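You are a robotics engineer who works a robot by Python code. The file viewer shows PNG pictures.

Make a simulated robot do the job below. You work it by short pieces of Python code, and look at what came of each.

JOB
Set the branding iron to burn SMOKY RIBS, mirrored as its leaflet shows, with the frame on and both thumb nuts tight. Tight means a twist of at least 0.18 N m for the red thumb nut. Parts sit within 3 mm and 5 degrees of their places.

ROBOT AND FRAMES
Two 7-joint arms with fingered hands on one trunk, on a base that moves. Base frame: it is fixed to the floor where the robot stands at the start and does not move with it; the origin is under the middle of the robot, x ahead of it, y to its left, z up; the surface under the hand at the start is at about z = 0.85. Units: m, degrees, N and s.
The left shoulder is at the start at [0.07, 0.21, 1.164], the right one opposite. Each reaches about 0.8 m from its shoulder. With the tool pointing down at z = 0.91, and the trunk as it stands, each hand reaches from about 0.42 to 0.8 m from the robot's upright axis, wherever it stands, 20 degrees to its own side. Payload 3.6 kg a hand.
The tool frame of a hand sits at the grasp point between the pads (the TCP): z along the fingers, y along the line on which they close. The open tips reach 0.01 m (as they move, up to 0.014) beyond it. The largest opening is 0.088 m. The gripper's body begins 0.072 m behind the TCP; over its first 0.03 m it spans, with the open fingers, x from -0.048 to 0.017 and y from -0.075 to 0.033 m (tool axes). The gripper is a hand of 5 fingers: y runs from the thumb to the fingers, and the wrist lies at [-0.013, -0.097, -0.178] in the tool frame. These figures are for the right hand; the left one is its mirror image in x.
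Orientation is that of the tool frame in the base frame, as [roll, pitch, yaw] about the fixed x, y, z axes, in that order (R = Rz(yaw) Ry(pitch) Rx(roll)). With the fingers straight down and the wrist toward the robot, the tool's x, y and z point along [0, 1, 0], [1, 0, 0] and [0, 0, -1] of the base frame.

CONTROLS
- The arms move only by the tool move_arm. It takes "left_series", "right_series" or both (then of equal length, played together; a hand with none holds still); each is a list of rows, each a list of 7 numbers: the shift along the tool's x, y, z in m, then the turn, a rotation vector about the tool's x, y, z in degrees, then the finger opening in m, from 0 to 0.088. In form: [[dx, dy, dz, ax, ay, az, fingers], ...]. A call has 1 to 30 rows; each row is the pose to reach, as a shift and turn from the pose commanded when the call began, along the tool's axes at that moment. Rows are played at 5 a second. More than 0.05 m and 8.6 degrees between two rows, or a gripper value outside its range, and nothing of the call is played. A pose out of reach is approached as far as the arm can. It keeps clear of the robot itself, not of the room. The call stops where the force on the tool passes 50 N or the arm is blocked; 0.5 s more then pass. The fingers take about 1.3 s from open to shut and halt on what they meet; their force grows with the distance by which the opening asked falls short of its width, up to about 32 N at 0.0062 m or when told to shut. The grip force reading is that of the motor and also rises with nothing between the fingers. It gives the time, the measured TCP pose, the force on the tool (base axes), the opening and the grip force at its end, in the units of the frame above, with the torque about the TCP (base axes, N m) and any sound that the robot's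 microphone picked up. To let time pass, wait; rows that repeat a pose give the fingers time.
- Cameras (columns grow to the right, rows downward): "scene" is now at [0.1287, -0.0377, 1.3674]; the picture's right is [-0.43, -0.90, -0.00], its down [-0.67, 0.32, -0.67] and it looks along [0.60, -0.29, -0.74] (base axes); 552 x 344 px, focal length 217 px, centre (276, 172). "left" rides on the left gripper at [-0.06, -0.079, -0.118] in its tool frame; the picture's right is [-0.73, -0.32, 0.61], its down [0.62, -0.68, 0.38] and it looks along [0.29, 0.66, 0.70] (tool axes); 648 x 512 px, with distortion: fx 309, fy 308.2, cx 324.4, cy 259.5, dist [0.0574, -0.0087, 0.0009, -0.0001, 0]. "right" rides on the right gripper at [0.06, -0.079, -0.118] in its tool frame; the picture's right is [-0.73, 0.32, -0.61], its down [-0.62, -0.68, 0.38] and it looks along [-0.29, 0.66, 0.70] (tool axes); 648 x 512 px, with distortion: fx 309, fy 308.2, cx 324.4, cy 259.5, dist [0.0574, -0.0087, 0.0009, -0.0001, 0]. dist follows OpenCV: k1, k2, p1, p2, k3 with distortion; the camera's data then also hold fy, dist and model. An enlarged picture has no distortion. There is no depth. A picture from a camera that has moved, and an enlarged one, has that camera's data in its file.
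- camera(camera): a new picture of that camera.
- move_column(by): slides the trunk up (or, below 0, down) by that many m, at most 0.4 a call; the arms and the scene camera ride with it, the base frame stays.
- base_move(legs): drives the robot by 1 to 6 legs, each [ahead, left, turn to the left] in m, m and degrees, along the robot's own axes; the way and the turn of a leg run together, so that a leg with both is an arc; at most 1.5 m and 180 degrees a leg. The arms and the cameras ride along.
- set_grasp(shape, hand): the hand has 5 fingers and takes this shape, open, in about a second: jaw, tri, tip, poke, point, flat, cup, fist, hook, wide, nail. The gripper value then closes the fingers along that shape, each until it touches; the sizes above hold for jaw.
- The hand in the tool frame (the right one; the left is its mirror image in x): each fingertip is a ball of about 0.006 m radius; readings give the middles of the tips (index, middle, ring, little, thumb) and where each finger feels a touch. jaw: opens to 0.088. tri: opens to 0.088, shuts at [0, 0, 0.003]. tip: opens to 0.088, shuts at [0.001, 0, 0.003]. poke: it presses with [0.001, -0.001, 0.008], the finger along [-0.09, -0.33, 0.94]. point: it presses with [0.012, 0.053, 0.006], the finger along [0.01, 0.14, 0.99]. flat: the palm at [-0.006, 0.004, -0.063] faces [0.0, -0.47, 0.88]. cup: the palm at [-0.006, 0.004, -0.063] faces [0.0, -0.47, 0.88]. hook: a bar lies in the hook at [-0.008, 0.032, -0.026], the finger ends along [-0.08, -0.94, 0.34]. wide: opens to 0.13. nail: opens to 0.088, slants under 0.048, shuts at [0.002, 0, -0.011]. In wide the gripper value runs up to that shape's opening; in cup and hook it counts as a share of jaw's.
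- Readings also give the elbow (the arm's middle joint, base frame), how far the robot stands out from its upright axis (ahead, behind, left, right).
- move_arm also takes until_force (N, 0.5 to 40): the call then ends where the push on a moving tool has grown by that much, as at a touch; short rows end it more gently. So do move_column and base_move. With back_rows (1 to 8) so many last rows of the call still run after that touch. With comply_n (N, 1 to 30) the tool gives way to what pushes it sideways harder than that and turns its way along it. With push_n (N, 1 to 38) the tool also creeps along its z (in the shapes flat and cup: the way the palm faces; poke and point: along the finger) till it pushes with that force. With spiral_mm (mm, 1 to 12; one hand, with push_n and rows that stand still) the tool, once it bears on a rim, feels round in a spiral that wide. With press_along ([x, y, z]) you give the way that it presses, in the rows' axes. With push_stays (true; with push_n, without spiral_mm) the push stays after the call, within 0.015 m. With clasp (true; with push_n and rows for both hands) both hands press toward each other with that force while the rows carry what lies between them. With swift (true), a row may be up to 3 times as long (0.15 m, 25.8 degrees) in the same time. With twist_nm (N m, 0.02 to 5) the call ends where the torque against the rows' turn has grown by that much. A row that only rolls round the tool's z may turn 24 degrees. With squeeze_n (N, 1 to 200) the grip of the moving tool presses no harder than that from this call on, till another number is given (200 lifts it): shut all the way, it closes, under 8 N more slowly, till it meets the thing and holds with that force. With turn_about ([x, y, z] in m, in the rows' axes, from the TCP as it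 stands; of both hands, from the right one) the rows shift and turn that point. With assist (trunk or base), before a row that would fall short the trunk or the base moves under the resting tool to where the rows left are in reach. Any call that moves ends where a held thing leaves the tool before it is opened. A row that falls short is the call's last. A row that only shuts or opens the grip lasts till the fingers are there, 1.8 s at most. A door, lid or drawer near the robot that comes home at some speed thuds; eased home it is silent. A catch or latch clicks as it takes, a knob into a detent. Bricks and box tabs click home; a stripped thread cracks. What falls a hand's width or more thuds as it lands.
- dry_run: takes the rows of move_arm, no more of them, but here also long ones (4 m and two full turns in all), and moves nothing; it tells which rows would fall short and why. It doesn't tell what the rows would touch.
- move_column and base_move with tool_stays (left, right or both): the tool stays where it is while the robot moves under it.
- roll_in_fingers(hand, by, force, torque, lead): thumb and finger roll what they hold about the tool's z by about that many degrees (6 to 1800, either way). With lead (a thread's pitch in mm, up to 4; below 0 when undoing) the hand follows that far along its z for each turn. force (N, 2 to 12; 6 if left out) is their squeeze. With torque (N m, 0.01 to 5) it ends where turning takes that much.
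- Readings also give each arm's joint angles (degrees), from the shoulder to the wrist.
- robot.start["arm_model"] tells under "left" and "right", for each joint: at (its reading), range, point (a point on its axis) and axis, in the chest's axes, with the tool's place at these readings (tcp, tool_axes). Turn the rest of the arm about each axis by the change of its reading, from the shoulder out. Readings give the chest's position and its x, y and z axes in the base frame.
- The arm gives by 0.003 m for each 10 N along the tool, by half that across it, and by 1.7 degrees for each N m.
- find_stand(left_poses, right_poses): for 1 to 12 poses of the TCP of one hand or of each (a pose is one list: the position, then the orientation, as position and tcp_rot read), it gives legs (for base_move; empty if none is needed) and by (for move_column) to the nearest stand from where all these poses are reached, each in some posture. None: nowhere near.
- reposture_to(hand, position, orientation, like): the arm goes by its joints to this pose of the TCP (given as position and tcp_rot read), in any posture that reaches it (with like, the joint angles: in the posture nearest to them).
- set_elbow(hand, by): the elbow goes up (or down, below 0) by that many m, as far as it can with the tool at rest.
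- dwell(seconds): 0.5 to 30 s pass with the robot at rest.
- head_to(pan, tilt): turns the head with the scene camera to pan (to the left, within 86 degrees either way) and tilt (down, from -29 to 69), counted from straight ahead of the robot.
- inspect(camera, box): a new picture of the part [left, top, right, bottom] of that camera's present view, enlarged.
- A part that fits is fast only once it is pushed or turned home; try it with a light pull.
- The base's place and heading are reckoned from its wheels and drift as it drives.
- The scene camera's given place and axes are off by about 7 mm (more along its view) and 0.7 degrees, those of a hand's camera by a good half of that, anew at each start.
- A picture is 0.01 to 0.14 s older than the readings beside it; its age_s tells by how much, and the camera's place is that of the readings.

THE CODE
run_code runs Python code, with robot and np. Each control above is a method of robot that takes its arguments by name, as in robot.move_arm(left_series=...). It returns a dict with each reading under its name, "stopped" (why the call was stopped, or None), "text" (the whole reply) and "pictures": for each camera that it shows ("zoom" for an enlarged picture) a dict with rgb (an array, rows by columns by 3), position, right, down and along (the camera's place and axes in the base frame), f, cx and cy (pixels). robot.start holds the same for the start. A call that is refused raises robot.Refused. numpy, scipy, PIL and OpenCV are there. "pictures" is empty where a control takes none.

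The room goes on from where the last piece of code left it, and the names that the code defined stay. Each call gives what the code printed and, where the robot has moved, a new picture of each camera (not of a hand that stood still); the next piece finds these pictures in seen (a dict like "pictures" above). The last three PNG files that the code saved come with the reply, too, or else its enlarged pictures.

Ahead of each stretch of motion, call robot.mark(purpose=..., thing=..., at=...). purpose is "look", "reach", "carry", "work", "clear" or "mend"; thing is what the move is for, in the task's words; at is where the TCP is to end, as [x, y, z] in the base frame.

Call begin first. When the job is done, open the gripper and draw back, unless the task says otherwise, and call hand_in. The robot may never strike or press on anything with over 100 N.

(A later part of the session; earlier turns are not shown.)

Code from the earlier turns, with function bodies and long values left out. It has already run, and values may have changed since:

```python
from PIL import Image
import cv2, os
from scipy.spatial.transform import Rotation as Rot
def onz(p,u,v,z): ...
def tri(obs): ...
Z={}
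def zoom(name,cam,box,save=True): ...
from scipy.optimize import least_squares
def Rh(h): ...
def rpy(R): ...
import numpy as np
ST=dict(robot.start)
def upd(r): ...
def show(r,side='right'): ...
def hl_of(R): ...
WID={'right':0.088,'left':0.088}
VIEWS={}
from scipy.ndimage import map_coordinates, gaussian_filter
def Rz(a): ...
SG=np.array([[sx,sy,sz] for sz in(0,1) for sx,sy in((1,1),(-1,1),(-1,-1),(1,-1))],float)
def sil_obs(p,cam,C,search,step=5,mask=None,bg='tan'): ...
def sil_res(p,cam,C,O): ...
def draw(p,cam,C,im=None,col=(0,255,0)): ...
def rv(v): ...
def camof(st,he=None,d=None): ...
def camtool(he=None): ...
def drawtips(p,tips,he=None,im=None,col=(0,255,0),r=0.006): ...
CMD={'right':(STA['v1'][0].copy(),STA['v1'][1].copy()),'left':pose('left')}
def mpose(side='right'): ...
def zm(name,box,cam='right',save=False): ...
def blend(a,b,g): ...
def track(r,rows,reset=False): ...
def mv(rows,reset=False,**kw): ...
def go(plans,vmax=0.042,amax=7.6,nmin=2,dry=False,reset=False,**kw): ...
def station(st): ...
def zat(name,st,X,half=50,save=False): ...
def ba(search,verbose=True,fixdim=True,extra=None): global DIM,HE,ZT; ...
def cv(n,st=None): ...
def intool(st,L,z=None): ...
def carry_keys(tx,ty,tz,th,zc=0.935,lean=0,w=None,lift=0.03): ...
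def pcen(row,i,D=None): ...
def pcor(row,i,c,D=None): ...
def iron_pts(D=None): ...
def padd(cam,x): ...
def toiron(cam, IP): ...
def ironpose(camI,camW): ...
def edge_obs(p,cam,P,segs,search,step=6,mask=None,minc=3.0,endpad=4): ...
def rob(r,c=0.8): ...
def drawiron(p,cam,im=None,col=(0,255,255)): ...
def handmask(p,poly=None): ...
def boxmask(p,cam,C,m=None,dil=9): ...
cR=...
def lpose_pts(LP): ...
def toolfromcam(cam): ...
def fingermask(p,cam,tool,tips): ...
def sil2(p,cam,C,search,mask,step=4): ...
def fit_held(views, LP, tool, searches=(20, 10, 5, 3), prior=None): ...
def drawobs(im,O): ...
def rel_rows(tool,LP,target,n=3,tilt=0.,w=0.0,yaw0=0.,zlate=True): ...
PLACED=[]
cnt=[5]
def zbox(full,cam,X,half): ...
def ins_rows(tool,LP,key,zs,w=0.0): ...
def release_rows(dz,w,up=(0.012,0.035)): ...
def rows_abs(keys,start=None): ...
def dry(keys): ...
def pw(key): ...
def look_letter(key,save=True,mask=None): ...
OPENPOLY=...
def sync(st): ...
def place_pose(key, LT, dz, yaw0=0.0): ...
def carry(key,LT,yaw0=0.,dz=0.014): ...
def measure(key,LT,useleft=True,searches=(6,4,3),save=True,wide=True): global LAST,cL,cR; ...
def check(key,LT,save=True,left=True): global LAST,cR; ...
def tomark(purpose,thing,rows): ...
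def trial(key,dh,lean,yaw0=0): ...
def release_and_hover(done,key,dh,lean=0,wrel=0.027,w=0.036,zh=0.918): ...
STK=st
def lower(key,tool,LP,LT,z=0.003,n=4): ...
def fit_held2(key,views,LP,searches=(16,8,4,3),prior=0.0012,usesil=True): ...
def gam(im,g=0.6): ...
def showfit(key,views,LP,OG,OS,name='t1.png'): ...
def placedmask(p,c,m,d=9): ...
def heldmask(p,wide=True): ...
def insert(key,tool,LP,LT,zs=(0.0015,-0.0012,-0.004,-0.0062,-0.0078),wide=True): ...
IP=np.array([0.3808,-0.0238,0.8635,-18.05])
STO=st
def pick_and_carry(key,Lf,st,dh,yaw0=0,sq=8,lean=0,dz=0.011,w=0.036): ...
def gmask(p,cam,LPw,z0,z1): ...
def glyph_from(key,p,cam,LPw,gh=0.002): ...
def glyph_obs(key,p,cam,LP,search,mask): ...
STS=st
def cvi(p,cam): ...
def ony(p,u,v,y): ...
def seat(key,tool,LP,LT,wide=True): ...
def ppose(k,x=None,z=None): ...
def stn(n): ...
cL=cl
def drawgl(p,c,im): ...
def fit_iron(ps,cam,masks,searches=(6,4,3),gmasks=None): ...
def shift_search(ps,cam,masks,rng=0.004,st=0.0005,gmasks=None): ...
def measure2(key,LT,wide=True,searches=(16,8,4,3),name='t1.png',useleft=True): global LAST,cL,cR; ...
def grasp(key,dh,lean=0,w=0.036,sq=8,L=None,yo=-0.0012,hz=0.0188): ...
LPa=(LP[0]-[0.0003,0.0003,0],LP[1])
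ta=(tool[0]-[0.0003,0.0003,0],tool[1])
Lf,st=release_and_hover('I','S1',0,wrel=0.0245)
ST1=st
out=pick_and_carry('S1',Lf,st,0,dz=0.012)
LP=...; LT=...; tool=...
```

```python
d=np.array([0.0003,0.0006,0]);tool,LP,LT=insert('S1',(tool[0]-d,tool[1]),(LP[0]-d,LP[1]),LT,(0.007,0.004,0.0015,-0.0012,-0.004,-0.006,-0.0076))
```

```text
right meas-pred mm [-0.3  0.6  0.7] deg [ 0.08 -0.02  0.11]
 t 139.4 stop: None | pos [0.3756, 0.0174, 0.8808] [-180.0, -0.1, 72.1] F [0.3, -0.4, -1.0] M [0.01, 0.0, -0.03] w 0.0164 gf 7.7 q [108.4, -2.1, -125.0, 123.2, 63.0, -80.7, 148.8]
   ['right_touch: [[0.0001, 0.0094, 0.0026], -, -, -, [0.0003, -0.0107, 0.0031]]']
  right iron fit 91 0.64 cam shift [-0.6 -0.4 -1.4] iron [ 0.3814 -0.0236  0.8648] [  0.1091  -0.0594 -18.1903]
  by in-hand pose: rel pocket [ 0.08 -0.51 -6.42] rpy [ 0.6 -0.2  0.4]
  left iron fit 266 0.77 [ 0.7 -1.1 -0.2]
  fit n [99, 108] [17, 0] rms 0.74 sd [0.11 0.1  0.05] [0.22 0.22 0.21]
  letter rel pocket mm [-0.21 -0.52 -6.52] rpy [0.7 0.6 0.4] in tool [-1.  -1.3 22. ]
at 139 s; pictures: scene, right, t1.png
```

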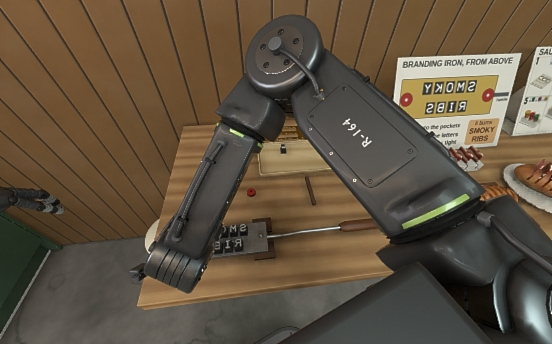

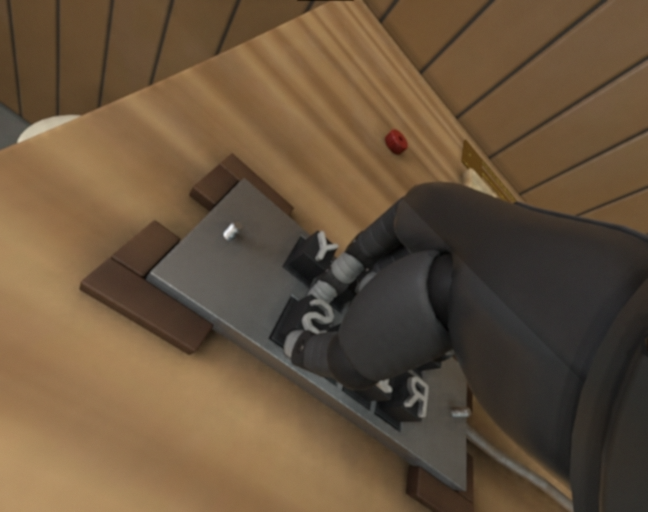

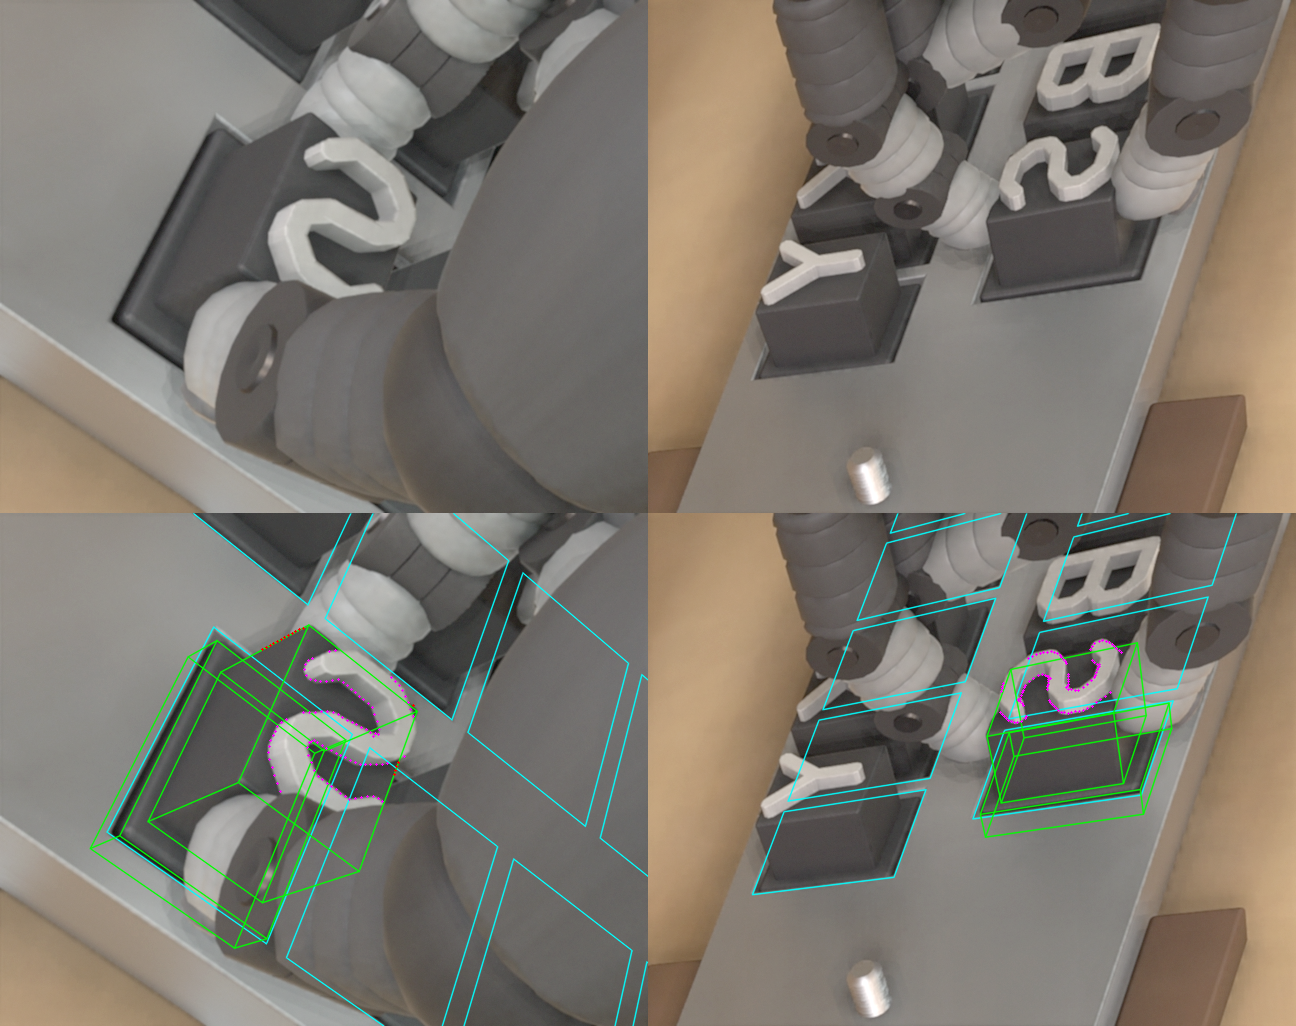

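```python
FD=np.array([0.206,0.075,0.115,0.016,0.007,0.003])  # length,width,slot length,mid bar,outer bar,thickness
def fboxes(D=None):
    L,W,S,Mb,Ob,T=FD if D is None else D
    def bx(x0,x1,y0,y1): return (SG*[.5,.5,1]+[.5,.5,0])*[x1-x0,y1-y0,T]+[x0,y0,-T]
    return np.vstack([bx(-W/2,W/2,S/2,L/2),bx(-W/2,W/2,-L/2,-S/2),bx(-Mb/2,Mb/2,-S/2-.002,S/2+.002),bx(W/2-Ob,W/2,-S/2-.002,S/2+.002),bx(-W/2,-W/2+Ob,-S/2-.002,S/2+.002)])
def blue(p):
    if 'bl' not in p:
        im=gaussian_filter(p['rgb'].astype(float),(1,1,0));q={k:v for k,v in p.items() if k not in('lum','chr','gm')}
        q['lum']=im[...,2]/(im[...,0]+12)*190;q['chr']=np.full(q['lum'].shape,50.);p['bl']=q
    return p['bl']
FV=[('v0c','v0'),('v1c','v1'),('v1e','v1'),(STK+'f',STK),(STO+'f',STO),(STS+'f',STS),(ST1+'f',ST1)]
hR=tri([(cv('v0b'),428.5,37),(cv('v1c'),483,294)])[0];hL=onz(cv('v0c'),834-648,67,hR[2]);print(hR,hL,np.linalg.norm(hL-hR))
d=hL-hR;FP=np.r_[(hL+hR)/2,np.degrees(np.arctan2(d[1],d[0]))-90];print(FP)
def fworld(FP,D=None): return fboxes(D)@Rz(FP[3]).T+FP[:3]
dF={st:np.zeros(6) for n,st in FV}
for sr in (14,8,4):
    OB=[]
    for n,s_ in FV:
        hm=handmask(VIEWS[n],OPENPOLY)
        O=np.array(sil_obs(blue(VIEWS[n]),padd(camof(s_),dF[s_]),fworld(FP),sr,mask=lambda x:not hm[int(x[1]),int(x[0])]))
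        if len(O)>10: OB.append((n,s_,O))
    sts=list(dF)
    def f(x):
        ds=dict(zip(sts,x[10:].reshape(-1,6)));C=fworld(x[:4],x[4:10])
        return np.r_[rob(np.concatenate([sil_res(VIEWS[n],padd(camof(s_),ds[s_]),C,O) for n,s_,O in OB])),(x[10:].reshape(-1,6)/([0.0007]*3+[0.0015]*3)).ravel()]
    s=least_squares(f,np.r_[FP,FD,np.concatenate([dF[k] for k in sts])],x_scale=np.r_[[.001]*3,.3,[.001]*(6+6*len(sts))],max_nfev=20)
    FP=s.x[:4];FD=s.x[4:10];dF=dict(zip(sts,s.x[10:].reshape(-1,6)))
    print(FP,FD*1000,[len(o[2]) for o in OB],np.sqrt(np.mean(s.fun**2)))
ims=[draw(VIEWS[n],padd(camof(s_),dF[s_]),fworld(FP)) for n,s_ in FV[:2]+FV[4:6]]
Image.fromarray(np.vstack([np.hstack(ims[:2]),np.hstack(ims[2:])])).save('t1.png')
# rests
print('rest L far',onz(cv('v0'),176,272,0.860),'near',onz(cv('v0'),86,320,0.860),'rest R far',onz(cv('v0'),246,360,0.860),'near',onz(cv('v0'),175,427,0.860))
print('rest L far end',tri([(cv('v0'),176,272),(cv('w8','w8'),149,326)]))
zoom('s9','scene',[295,165,375,215],False);Image.fromarray(np.hstack([cv2.resize(VIEWS['v0']['rgb'][250:450,60:290],(648,563),interpolation=cv2.INTER_CUBIC)[:513],cv2.resize(VIEWS['w9']['rgb'][230:358,80:242],(648,513),interpolation=cv2.INTER_CUBIC)])).save('t2.png')
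```

```text
[ 0.6809 -0.4313  0.8538] [ 0.741  -0.2604  0.8538] 0.18113154475188414
[  0.711   -0.3459   0.8538 -19.3646]
[  0.7099  -0.3453   0.8547 -19.3102] [208.3726  75.8038 115.2621  15.3623   7.5463   3.4736] [430, 517, 729, 406, 347, 238, 201] 0.5169427688593806
[  0.7099  -0.3453   0.8547 -19.3017] [208.3805  75.7316 115.2818  15.3102   7.5052   3.5343] [437, 531, 733, 411, 349, 238, 207] 0.3334578936397052
[  0.7099  -0.3453   0.8547 -19.3027] [208.3902  75.7415 115.2924  15.3143   7.5077   3.5324] [437, 534, 738, 412, 351, 238, 207] 0.3289233784857822
rest L far [ 0.4732 -0.3135  0.86  ] near [ 0.3804 -0.2821  0.86  ] rest R far [ 0.4294 -0.4457  0.86  ] near [ 0.3367 -0.4135  0.86  ]
rest L far end (array([ 0.4751, -0.3126,  0.8572]), [0.00101880985089632, 0.001018809850896311])
at 139 s; pictures: t1.png, t2.png
```

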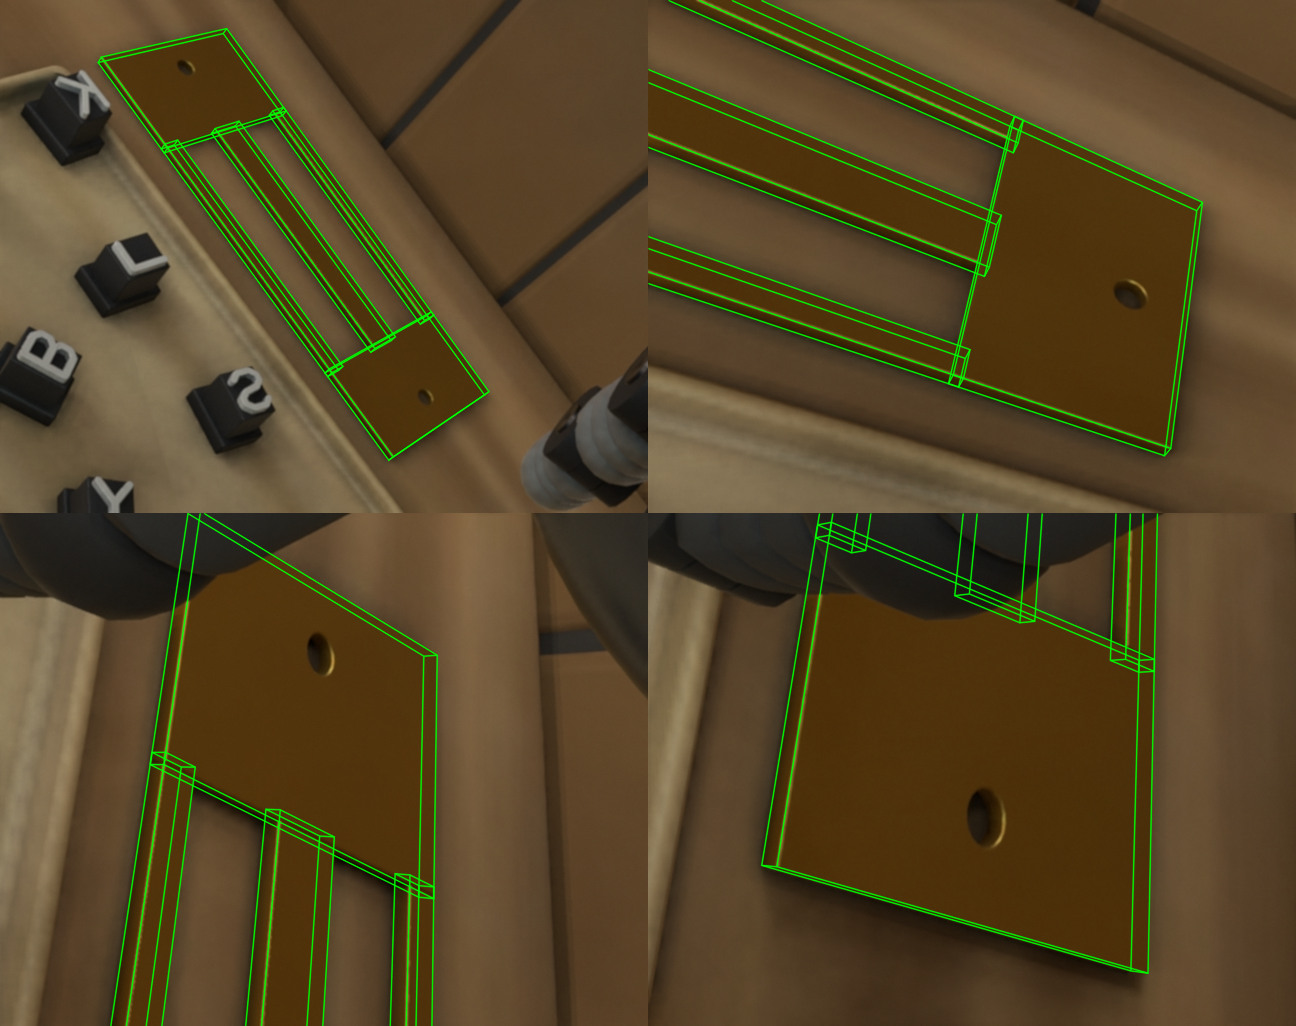

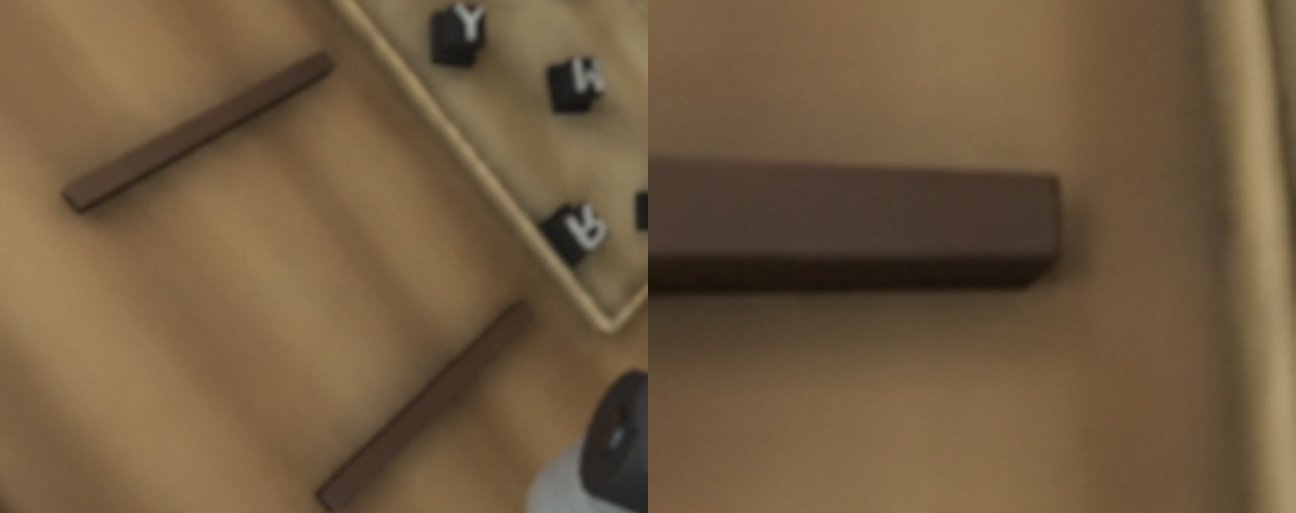

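```python
def inF(X): return Rz(FP[3]).T@(X-FP[:3])*1000
p=cv(STS+'f',STS);p2=cv(STO+'f',STO);p3=cv('v1c')
Image.fromarray(np.hstack([gam(VIEWS[STK+'f']['rgb']),gam(VIEWS['v1c']['rgb'])])).save('t1.png')
full=cv('v3','v3')
for z in (0.8635,):
    print('rim outer',inF(onz(full,20,261,z)),inF(onz(full,250,265,z)),inF(onz(p3,200,405,z)),inF(onz(p3,20,372,z)))
print('wall foot',inF(onz(p3,600,90,0.851)),inF(onz(p3,450,18,0.851)))
print('tips now',ST['right_fingertips'])
# studs in the iron's frame
st=LAST['st'];l=VIEWS[st+'l'];zm('studL',zbox(VIEWS[st],cR,np.array([0,0.0905,0.006]),40));zm('studLl',zbox(VIEWS[st+'L'],cL,np.array([0,0.0905,0.006]),40),'left');zm('studR',zbox(VIEWS[st],cR,np.array([0,-0.0905,0.006]),40))
CST={'r':cR,'l':cL}
Image.fromarray(np.hstack([VIEWS[n]['rgb'][100:413,170:478] for n in('studL','studLl','studR')]).repeat(2,0).repeat(2,1)).save('t2.png')
p0=CMD['right'][0]
dry([(p0[0],p0[1],0.92,-18,0,0.03),(FP[0],FP[1],0.92,FP[3],0,0.08),(FP[0],FP[1],0.858,FP[3],0,0.08),(FP[0],FP[1],0.93,FP[3],0,0.08),(IP[0],IP[1],0.92,IP[3],0,0.08),(IP[0],IP[1],0.868,IP[3],0,0.08)])
```

```text
rim outer [-61.5163 -32.1628   8.7837] [ -60.0595 -110.9512    8.7837] [-58.4711 -40.7858   8.7837] [-62.9705 -13.776    8.7837]
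wall foot [  89.7385 -114.3554   -3.7163] [ 87.4551 -72.1048  -3.7163]
tips now [[-0.0004, 0.0133, 0.0033], [-0.007, -0.0026, -0.0488], [-0.0215, -0.0057, -0.0546], [-0.0307, -0.0043, -0.0597], [0.0002, -0.0153, 0.0016]]
every row is in reach
at 139 s; pictures: scene, t1.png, t2.png
```

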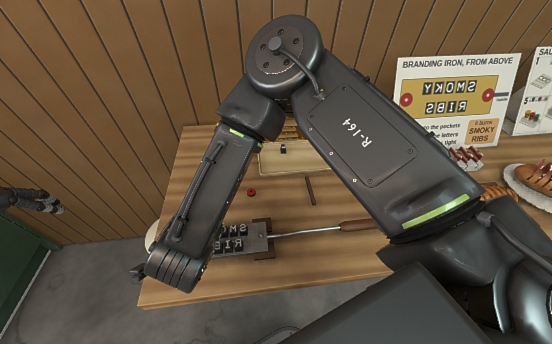

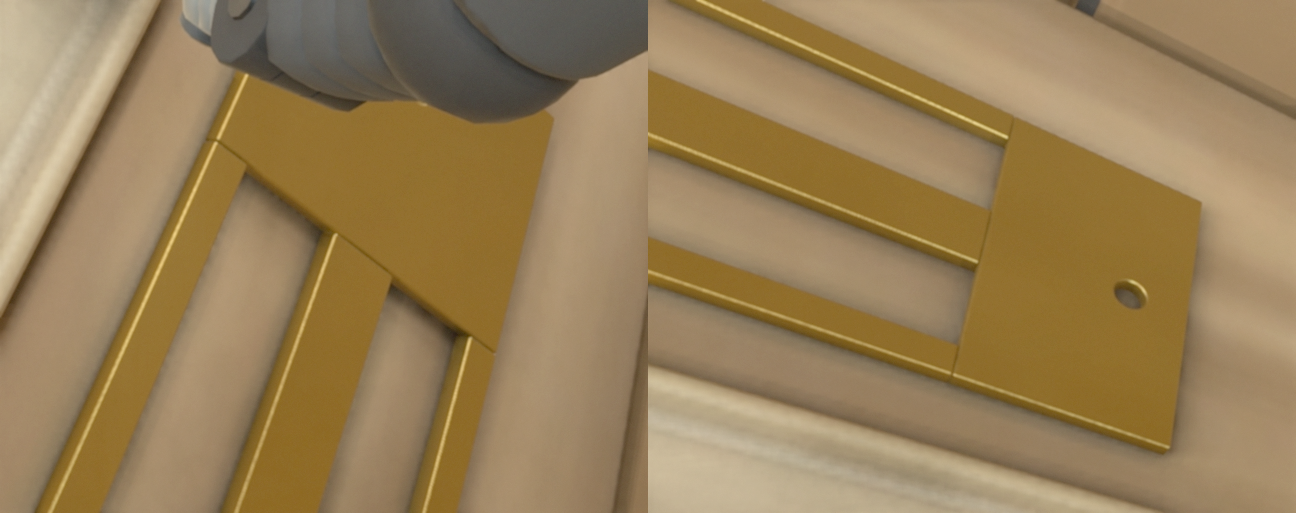

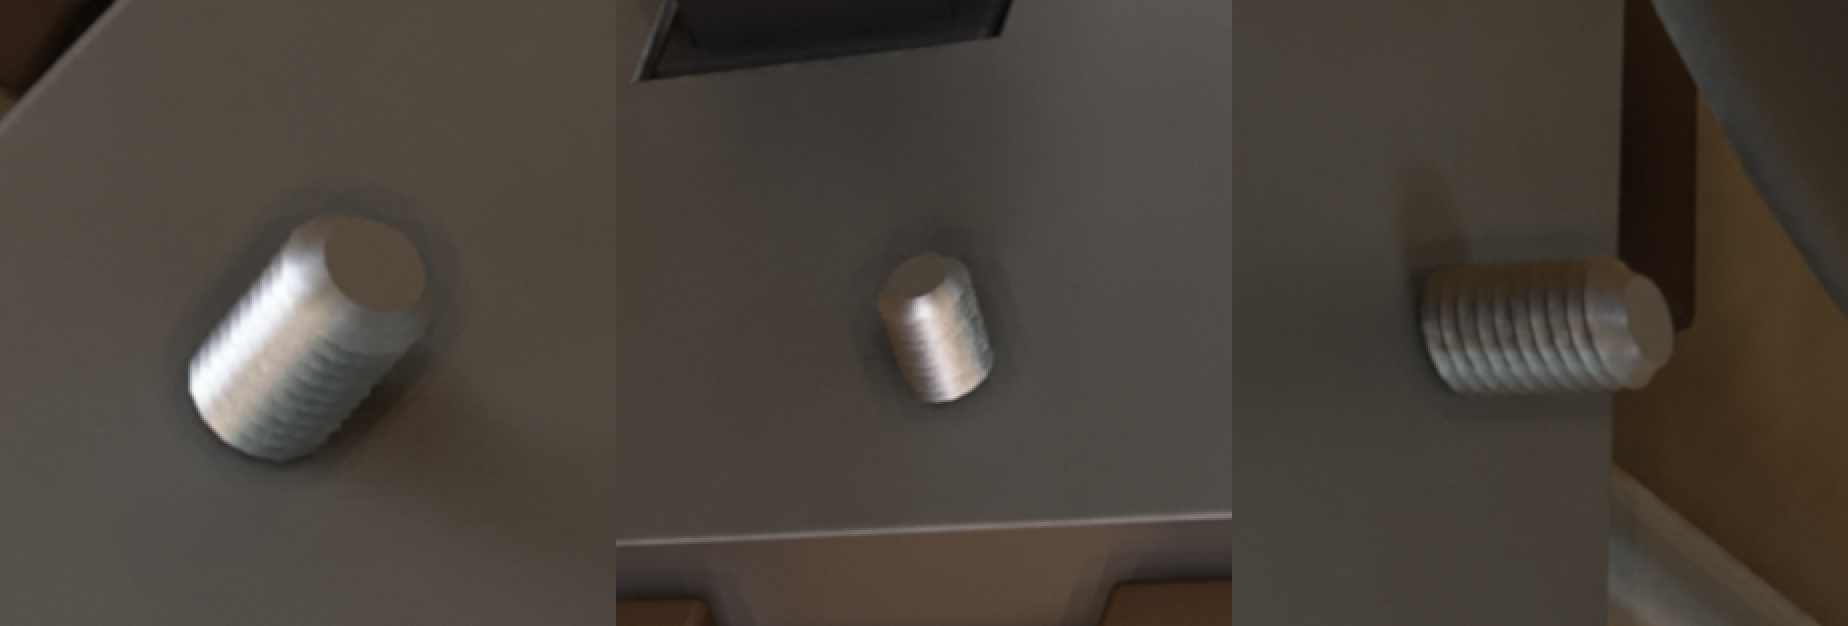

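```python
SL=tri([(cvi(VIEWS['studL'],CST['r']),357,233),(cvi(VIEWS['studLl'],CST['l']),321.5,238)]);print('stud L top',SL)
print('stud R top',onz(cvi(VIEWS['studR'],CST['r']),378.5,260.5,SL[0][2]))
p0,R0=CMD['right'];h0=hl_of(R0)[0]
robot.mark(purpose='clear',thing='letter S',at=[float(p0[0]),float(p0[1]),float(p0[2]+0.03)])
mv({'right_series':[[0,-0.0005,0.0006,0,0,0,0.0],[0,-0.0008,0.0006,0,0,0,0.0245]]});PLACED.append('S1')
p0,R0=CMD['right'];tx,ty=FP[:2]+Rz(FP[3])[:2,0]*0.001
plan=[(0.12,p0[0]+0.005*(tx-p0[0]),p0[1]+0.005*(ty-p0[1]),p0[2]+0.03,h0,0,0.0245),(0.55,(p0[0]+tx)/2,(p0[1]+ty)/2,0.94,(h0+FP[3])/2,0,0.06),(1,tx,ty,0.905,FP[3],0,0.088)]
robot.mark(purpose='reach',thing='frame',at=[float(tx),float(ty),0.858])
go(plan)
r=upd(robot.set_grasp(shape='tri',hand='right'));show(r);WID['right']=0.088
cnt[0]+=1;st='w%d'%cnt[0];full=station(st);STF=st
zoom('s8','scene',[180,205,280,268],False);Image.fromarray(Z['s8']['rgb']).save('t2.png')
im=draw(full,camof(st),fworld(FP));im=drawtips(full,full['tips'],im=im,col=(255,0,0));Image.fromarray(cv2.resize(im,None,fx=1.7,fy=1.7,interpolation=cv2.INTER_CUBIC)).save('t1.png')
```

```text
stud L top (array([0.0002, 0.0902, 0.0108]), [2.1553908603682014e-05, 2.1553908603644446e-05])
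stud R top [ 0.0002 -0.0916  0.0108]
right meas-pred mm [ 0.   0.5 -0.8] deg [ 0.06 -0.02  0.09]
 t 140.9 stop: None | pos [0.3751, 0.0177, 0.8788] [-180.0, -0.1, 72.1] F [-0.6, 0.4, -0.6] M [-0.01, -0.01, -0.01] w 0.024 gf 0.1 q [108.2, -2.3, -125.0, 123.1, 63.0, -80.7, 148.9]
right meas-pred mm [-1.5 -1.2 -0.6] deg [-0.06  0.13  0.1 ]
 t 145.3 stop: None | pos [0.7094, -0.3469, 0.9044] [-179.9, 0.1, 70.8] F [-0.2, -0.1, -0.6] M [0.01, 0.0, 0.0] w 0.0811 gf 0.0 q [94.1, 35.9, -118.1, 54.1, 79.2, -43.3, 50.0]
t 146.4 stopped None | {'position': [0.7094, -0.3467, 0.9045], 'tcp_rot': [-179.9, 0.1, 70.8], 'ft_force': [-0.6, 0.3, -0.1], 'moment': [0.01, -0.02, 0.03], 'width': 0.0825, 'finger_force': 0.1, 'shape': 'tri', 'fingertips': [[0.0072, 0.0489, 0.0021], [-0.008, 0.0475, 0.0039], [-0.0211, -0.0058, -0.0478], [-0.0301, -0.0061, -0.0519], [-0.0004, -0.0491, 0.0012]], 'joint angles': [94.1, 35.9, -118.1, 54.1, 79.3, -43.3, 50.0]}
at 146 s; pictures: scene, right, t2.png, t1.png
```

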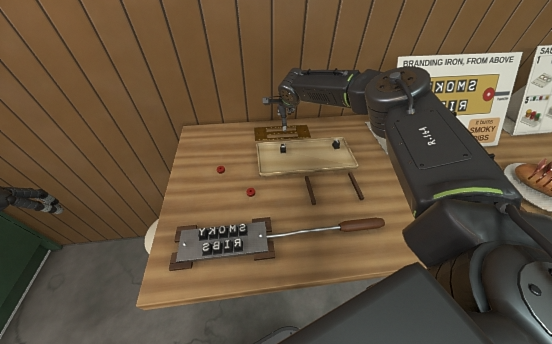

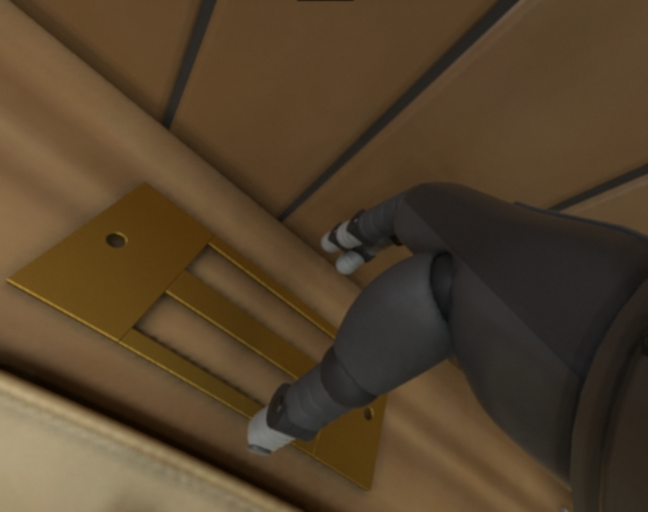

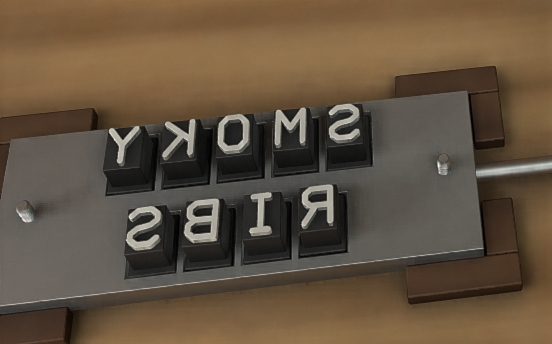

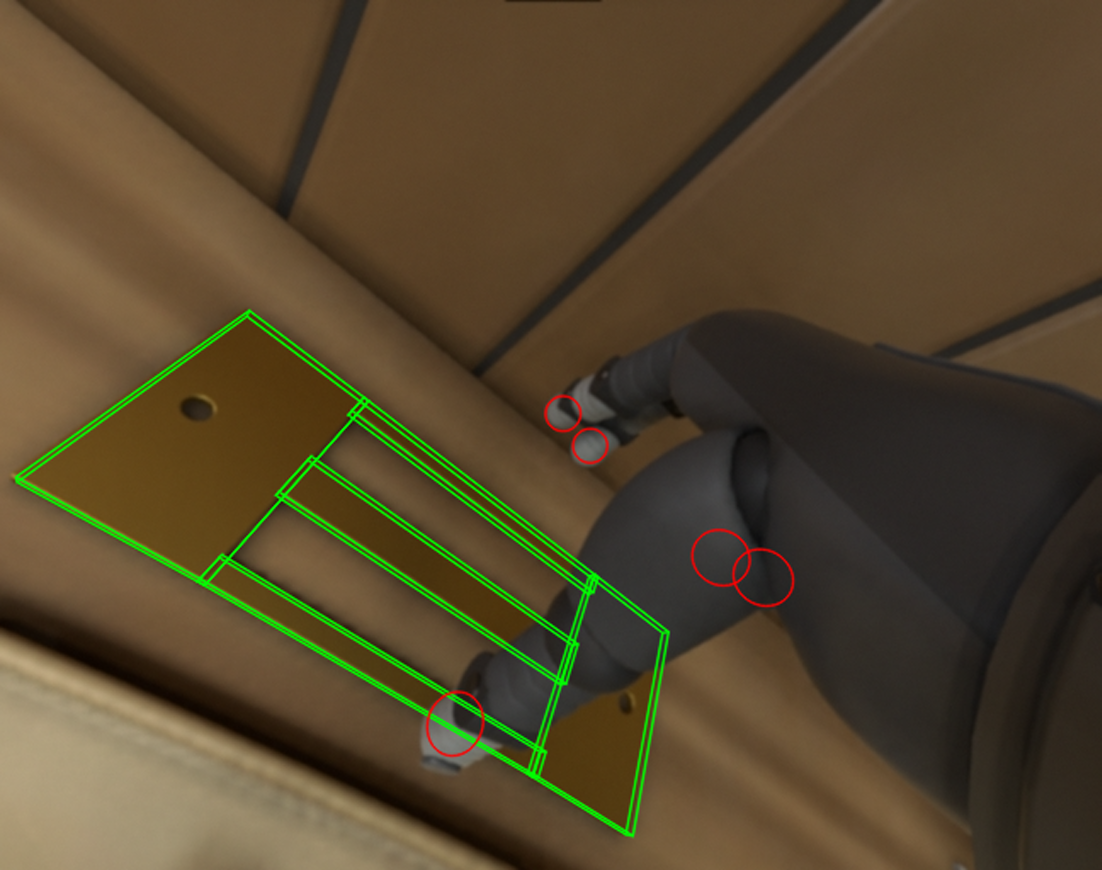

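```python
TRIPOLY=np.array([(240,425),(268,380),(315,355),(335,325),(345,300),(330,275),(315,250),(320,225),(398,190),(420,175),(648,220),(648,512),(560,512),(450,365),(380,405),(320,445),(270,462),(240,455)],float)
def frame_views(st):
    out=[zm(st+'f1',[0,160,260,366]),zm(st+'f2',[170,270,420,470])]
    return out
def fpts(F): return fboxes()@F[1].T+F[0]
def fit_frame(views,F,searches=(12,6,3),free=6,prior=(0.003,0.5)):
    F0=F
    for sr in searches:
        OB=[]
        for p,c,m in views:
            O=np.array(sil_obs(blue(p),c,fpts(F),sr,mask=lambda x:not m[int(x[1]),int(x[0])]))
            if len(O)>5: OB.append((p,c,O))
        def f(x):
            Fx=padd(F,x);r=rob(np.concatenate([sil_res(p,c,fpts(Fx),O) for p,c,O in OB]),0.8 if sr<5 else 2)
            return np.r_[r,(Fx[0]-F0[0])/prior[0],Rot.from_matrix(Fx[1]@F0[1].T).as_rotvec()/np.radians([prior[1],prior[1],3])]
        s=least_squares(f,np.zeros(6),x_scale=[.001]*3+[.01]*3);F=padd(F,s.x)
    sd=np.sqrt(np.diag(np.linalg.inv(s.jac.T@s.jac)))
    print('  frame fit n',[len(o[2]) for o in OB],'rms %.2f'%np.sqrt(np.mean(s.fun**2)),'sd',np.round(sd[:3]*1000,2),np.round(np.degrees(sd[3:]),2))
    return F,OB
vs=frame_views(st);cam=camof(st)
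F,OB=fit_frame([(p,cam,handmask(p,TRIPOLY)) for p in vs],(FP[:3],Rz(FP[3])),prior=(0.002,0.1));print(F[0],rpy(F[1]))
hz=zm(st+'h',zbox(full,cam,F[0]+F[1]@[0,0.0905,0],40));Image.fromarray(gam(hz['rgb'])).save('t2.png');FH=(F,cam,hz)
sync(st);yaw=rpy(F[1])[2];g=F[0]+Rz(yaw)@[0.0012,0,0];FW=F
robot.mark(purpose='reach',thing='frame',at=[float(g[0]),float(g[1]),0.859])
go([(0.6,g[0],g[1],0.885,yaw,0,0.088),(1,None,None,0.868,None,None,None)],vmax=0.02)
rows={'right_series':[[0,0,z,0,0,0,0.088] for z in (0.003,0.006,0.008,0.010,0.012,0.014)]}
r=mv(rows,until_force=6)
print(ST['right_fingertips'])
cnt[0]+=1;st='w%d'%cnt[0];full=station(st);a=zm(st+'t',[200,385,330,490]);b=zm(st+'i',[285,205,395,292])
Image.fromarray(np.hstack([gam(a['rgb']),gam(b['rgb'])])).save('t1.png')
```

```text
frame fit n [430, 386] rms 0.62 sd [0.03 0.03 0.05] [0.05 0.05 0.02]
[ 0.7098 -0.3445  0.855 ] [  0.2433  -0.1494 -19.3396]
right meas-pred mm [-1.2  1.4  0.5] deg [-0.06  0.13  0.14]
 t 148.1 stop: None | pos [0.7097, -0.3435, 0.8685] [-179.9, 0.1, 70.8] F [-1.3, 0.2, 0.0] M [0.0, 0.01, 0.03] w 0.0827 gf 0.1 q [90.1, 33.5, -119.6, 50.4, 79.4, -39.3, 51.1]
right meas-pred mm [0.5 0.3 4.9] deg [-0.6  -0.55 -0.09]
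 t 150.1 stop: stopped in row 6 (right hand): the force on the tool changed by as much as was asked; the commanded pose now lies on the row's line, as far along as the tool got | pos [0.7111, -0.3443, 0.859] [179.3, 0.4, 70.6] F [-1.4, 0.0, 3.6] M [-0.1, -0.12, -0.03] w 0.0832 gf 0.0 q [88.7, 33.0, -119.5, 49.3, 78.0, -37.9, 52.2]
   ["stopped in row 6 (right hand): the force on the tool changed by as much as was asked; the commanded pose now lies on the row's line, as far along as the tool got", 'right_touch: [-, [-0.0085, 0.0524, 0.0098], -, -, -]']
[[0.0067, 0.0516, 0.0016], [-0.007, 0.049, 0.003], [-0.0211, -0.0058, -0.0478], [-0.0301, -0.0061, -0.0519], [-0.0004, -0.0491, 0.0012]]
at 150 s; pictures: scene, right, t2.png, t1.png
```

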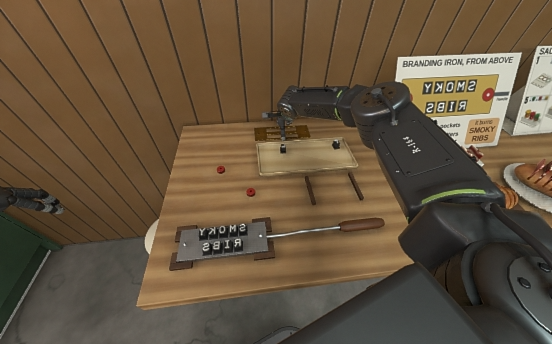

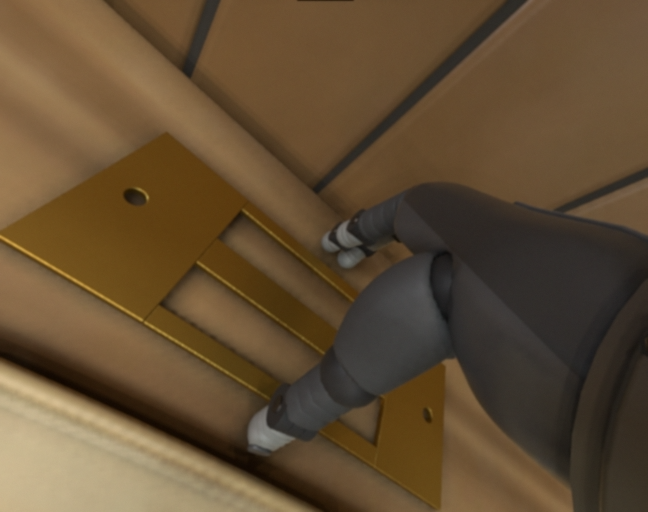

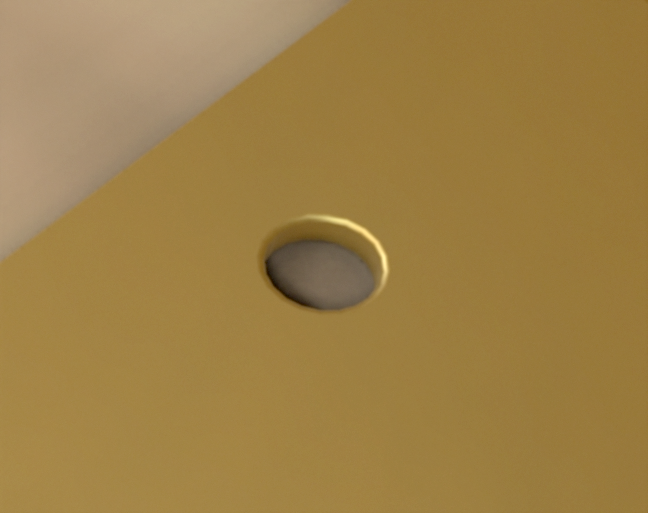

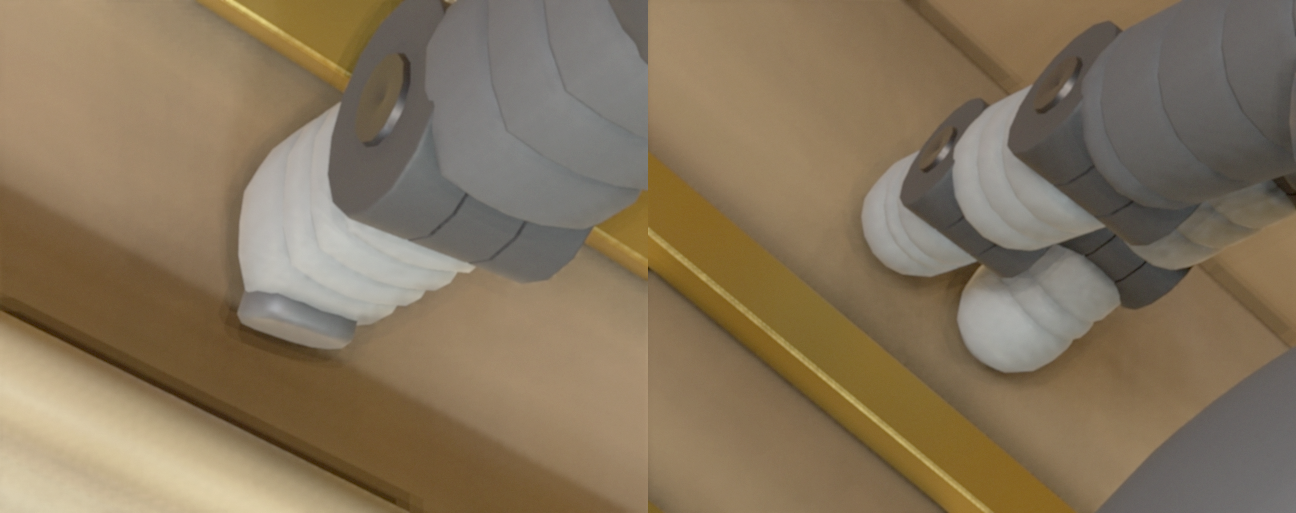

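```python
robot.mark(purpose='reach',thing='frame',at=[float(g[0]),float(g[1]),0.858])
rows={'right_series':[[0,0,0,-0.6,0,0,0.088],[0,0,0,-1.0,0,0,0.088],[0,0,0,-1.0,0,0,0.088],[0,0,0,-1.0,0,0,0.088],[0,0,0,-1.0,0,0,0.060],[0,0,0,-1.0,0,0,0.060]]}
r=mv(rows,reset=True,push_n=9,squeeze_n=25)
print(ST['right_fingertips'])
def frame_look(name='t1.png',Fg=None):
    cnt[0]+=1;st='w%d'%cnt[0];full=station(st);a=zm(st+'t',[215,365,345,470]);b=zm(st+'i',[280,215,390,302])
    vs=[zm(st+'f1',[0,110,290,340]),zm(st+'f2',[170,270,460,500])];ct=camtool()
    poly=np.array([(245,410),(272,370),(315,350),(335,325),(345,300),(328,282),(312,255),(318,228),(398,190),(420,175),(648,220),(648,512),(560,512),(450,365),(380,405),(320,440),(275,455),(245,445)],float)
    FT,OB=fit_frame([(p,ct,handmask(p,poly)) for p in vs],Fg,searches=(16,8,4,3),prior=(0.003,2))
    print('  frame in tool mm',np.round(FT[0]*1000,2),'rot',np.round(Rot.from_matrix(Rh(0)@FT[1]).as_euler('xyz',degrees=True),2))
    Image.fromarray(np.vstack([np.hstack([gam(a['rgb']),gam(b['rgb'])]),np.hstack([drawobs(draw(p,c,fpts(FT)),O) for p,c,O in OB])])).save(name)
    return FT,st
p,R=mpose();FT,st=frame_look(Fg=(R.T@(FW[0]-p),R.T@FW[1]))
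```

```text
right meas-pred mm [-0.4  1.   0.3] deg [ 0.6   0.21 -0.1 ]
 t 152.0 stop: None | pos [0.7107, -0.3433, 0.8593] [178.7, -0.1, 70.5] F [1.4, -0.1, 9.5] M [-0.01, 0.06, -0.03] w 0.0717 gf 5.3 q [88.6, 33.2, -119.7, 49.9, 76.9, -37.3, 53.6]
   ['right_touch: [[0.0065, 0.0361, 0.0057], [-0.0088, 0.0413, 0.0089], -, -, [0.0006, -0.0444, 0.006]]']
[[0.0072, 0.0395, 0.0026], [-0.0072, 0.041, 0.0037], [-0.0215, -0.006, -0.0477], [-0.0313, -0.0078, -0.0535], [-0.0001, -0.0447, 0.0022]]
  frame fit n [410, 360] rms 0.54 sd [0.02 0.02 0.03] [0.05 0.03 0.01]
  frame in tool mm [-1.71 -2.47  4.16] rot [0.08 1.27 0.2 ]
at 152 s; pictures: scene, right, t1.png
```

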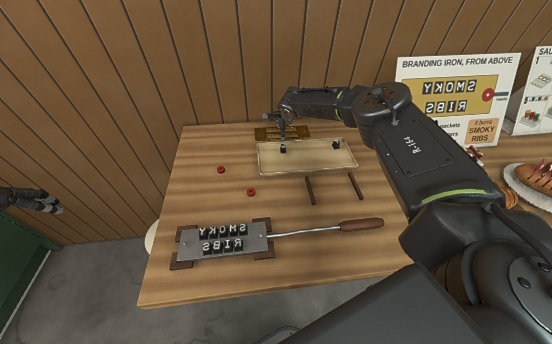

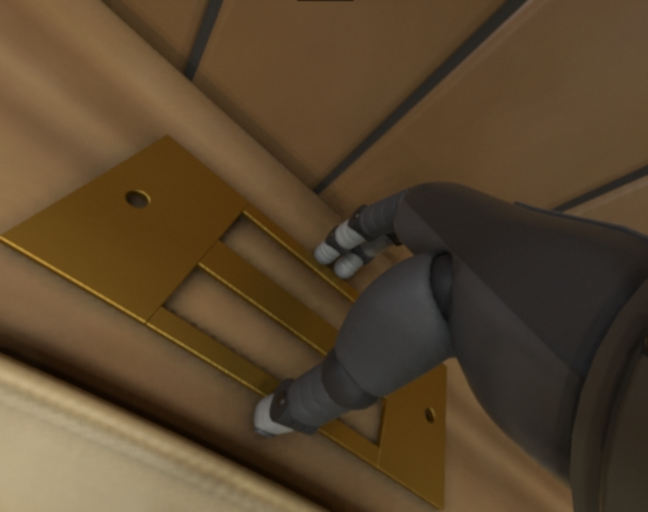

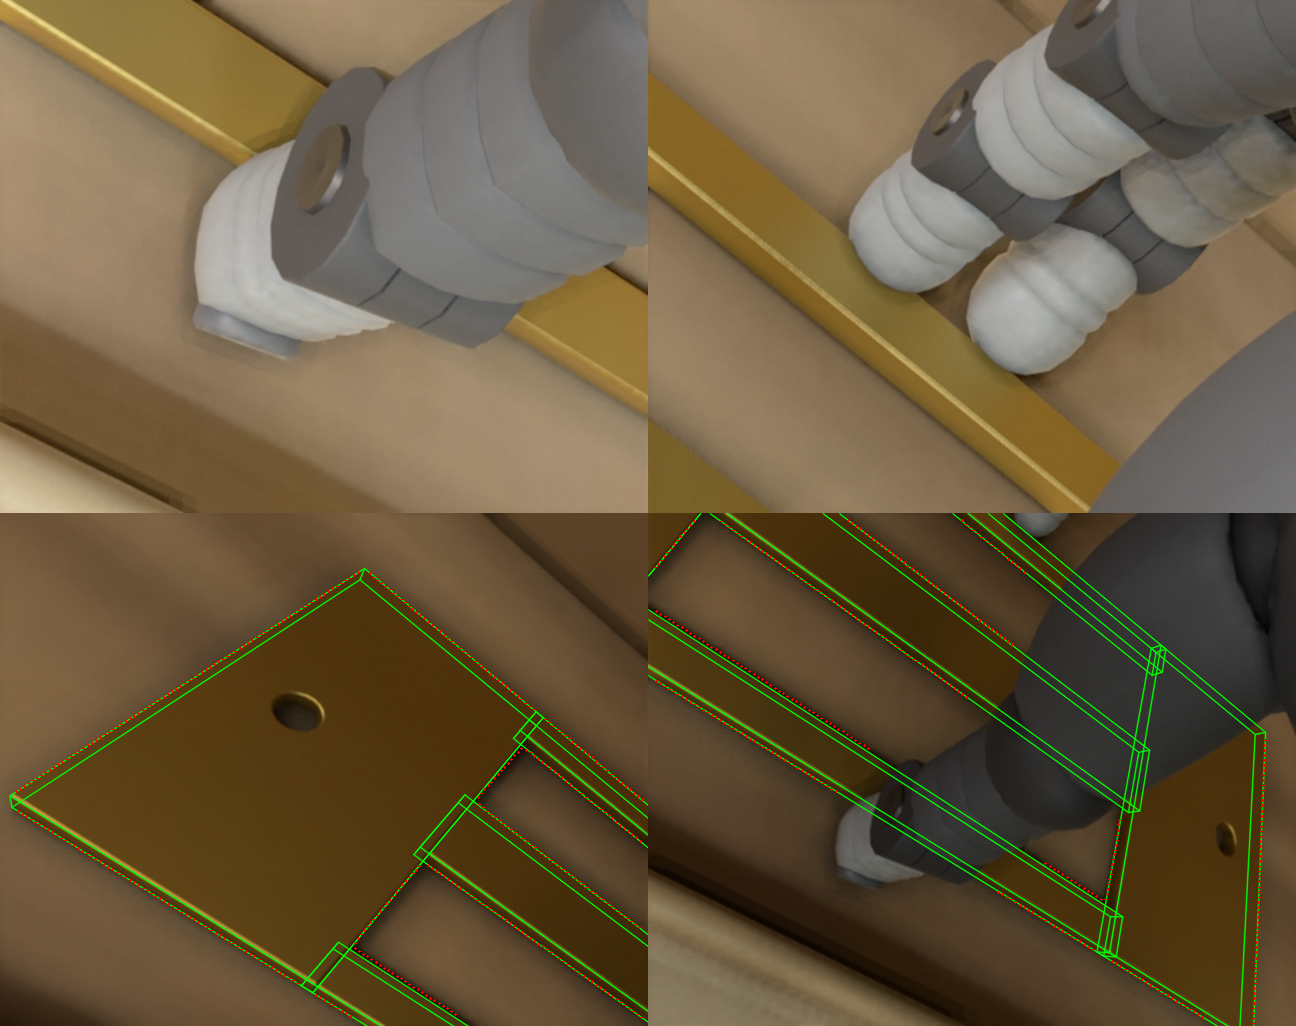

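```python
r=mv({'right_series':[[0,0,0,0,0,0,0.0],[0,0,0,0,0,0,0.0],[0,0,0,0,0,0,0.0]]},squeeze_n=28)
print(ST['right_fingertips'])
FT,st=frame_look(Fg=FT)
```

```text
right meas-pred mm [-0.4  0.  -0.2] deg [0.46 0.39 0.12]
 t 152.7 stop: None | pos [0.7103, -0.3433, 0.8591] [178.9, 0.0, 70.7] F [1.1, -0.3, 9.4] M [0.01, 0.1, 0.03] w 0.0688 gf 5.0 q [88.6, 33.2, -119.6, 49.9, 77.1, -37.4, 53.2]
   ['right_touch: [[0.0074, 0.0372, 0.0049], [-0.0087, 0.0395, 0.0079], -, -, [0.0018, -0.0457, 0.0073]]']
[[0.0074, 0.0402, 0.0029], [-0.007, 0.04, 0.0026], [-0.021, -0.0055, -0.0491], [-0.0309, -0.0061, -0.0536], [-0.0001, -0.0447, 0.0022]]
  frame fit n [411, 358] rms 0.54 sd [0.02 0.02 0.03] [0.05 0.03 0.01]
  frame in tool mm [-1.58 -2.14  3.98] rot [0.06 1.11 0.15]
at 153 s; pictures: scene, t1.png
```

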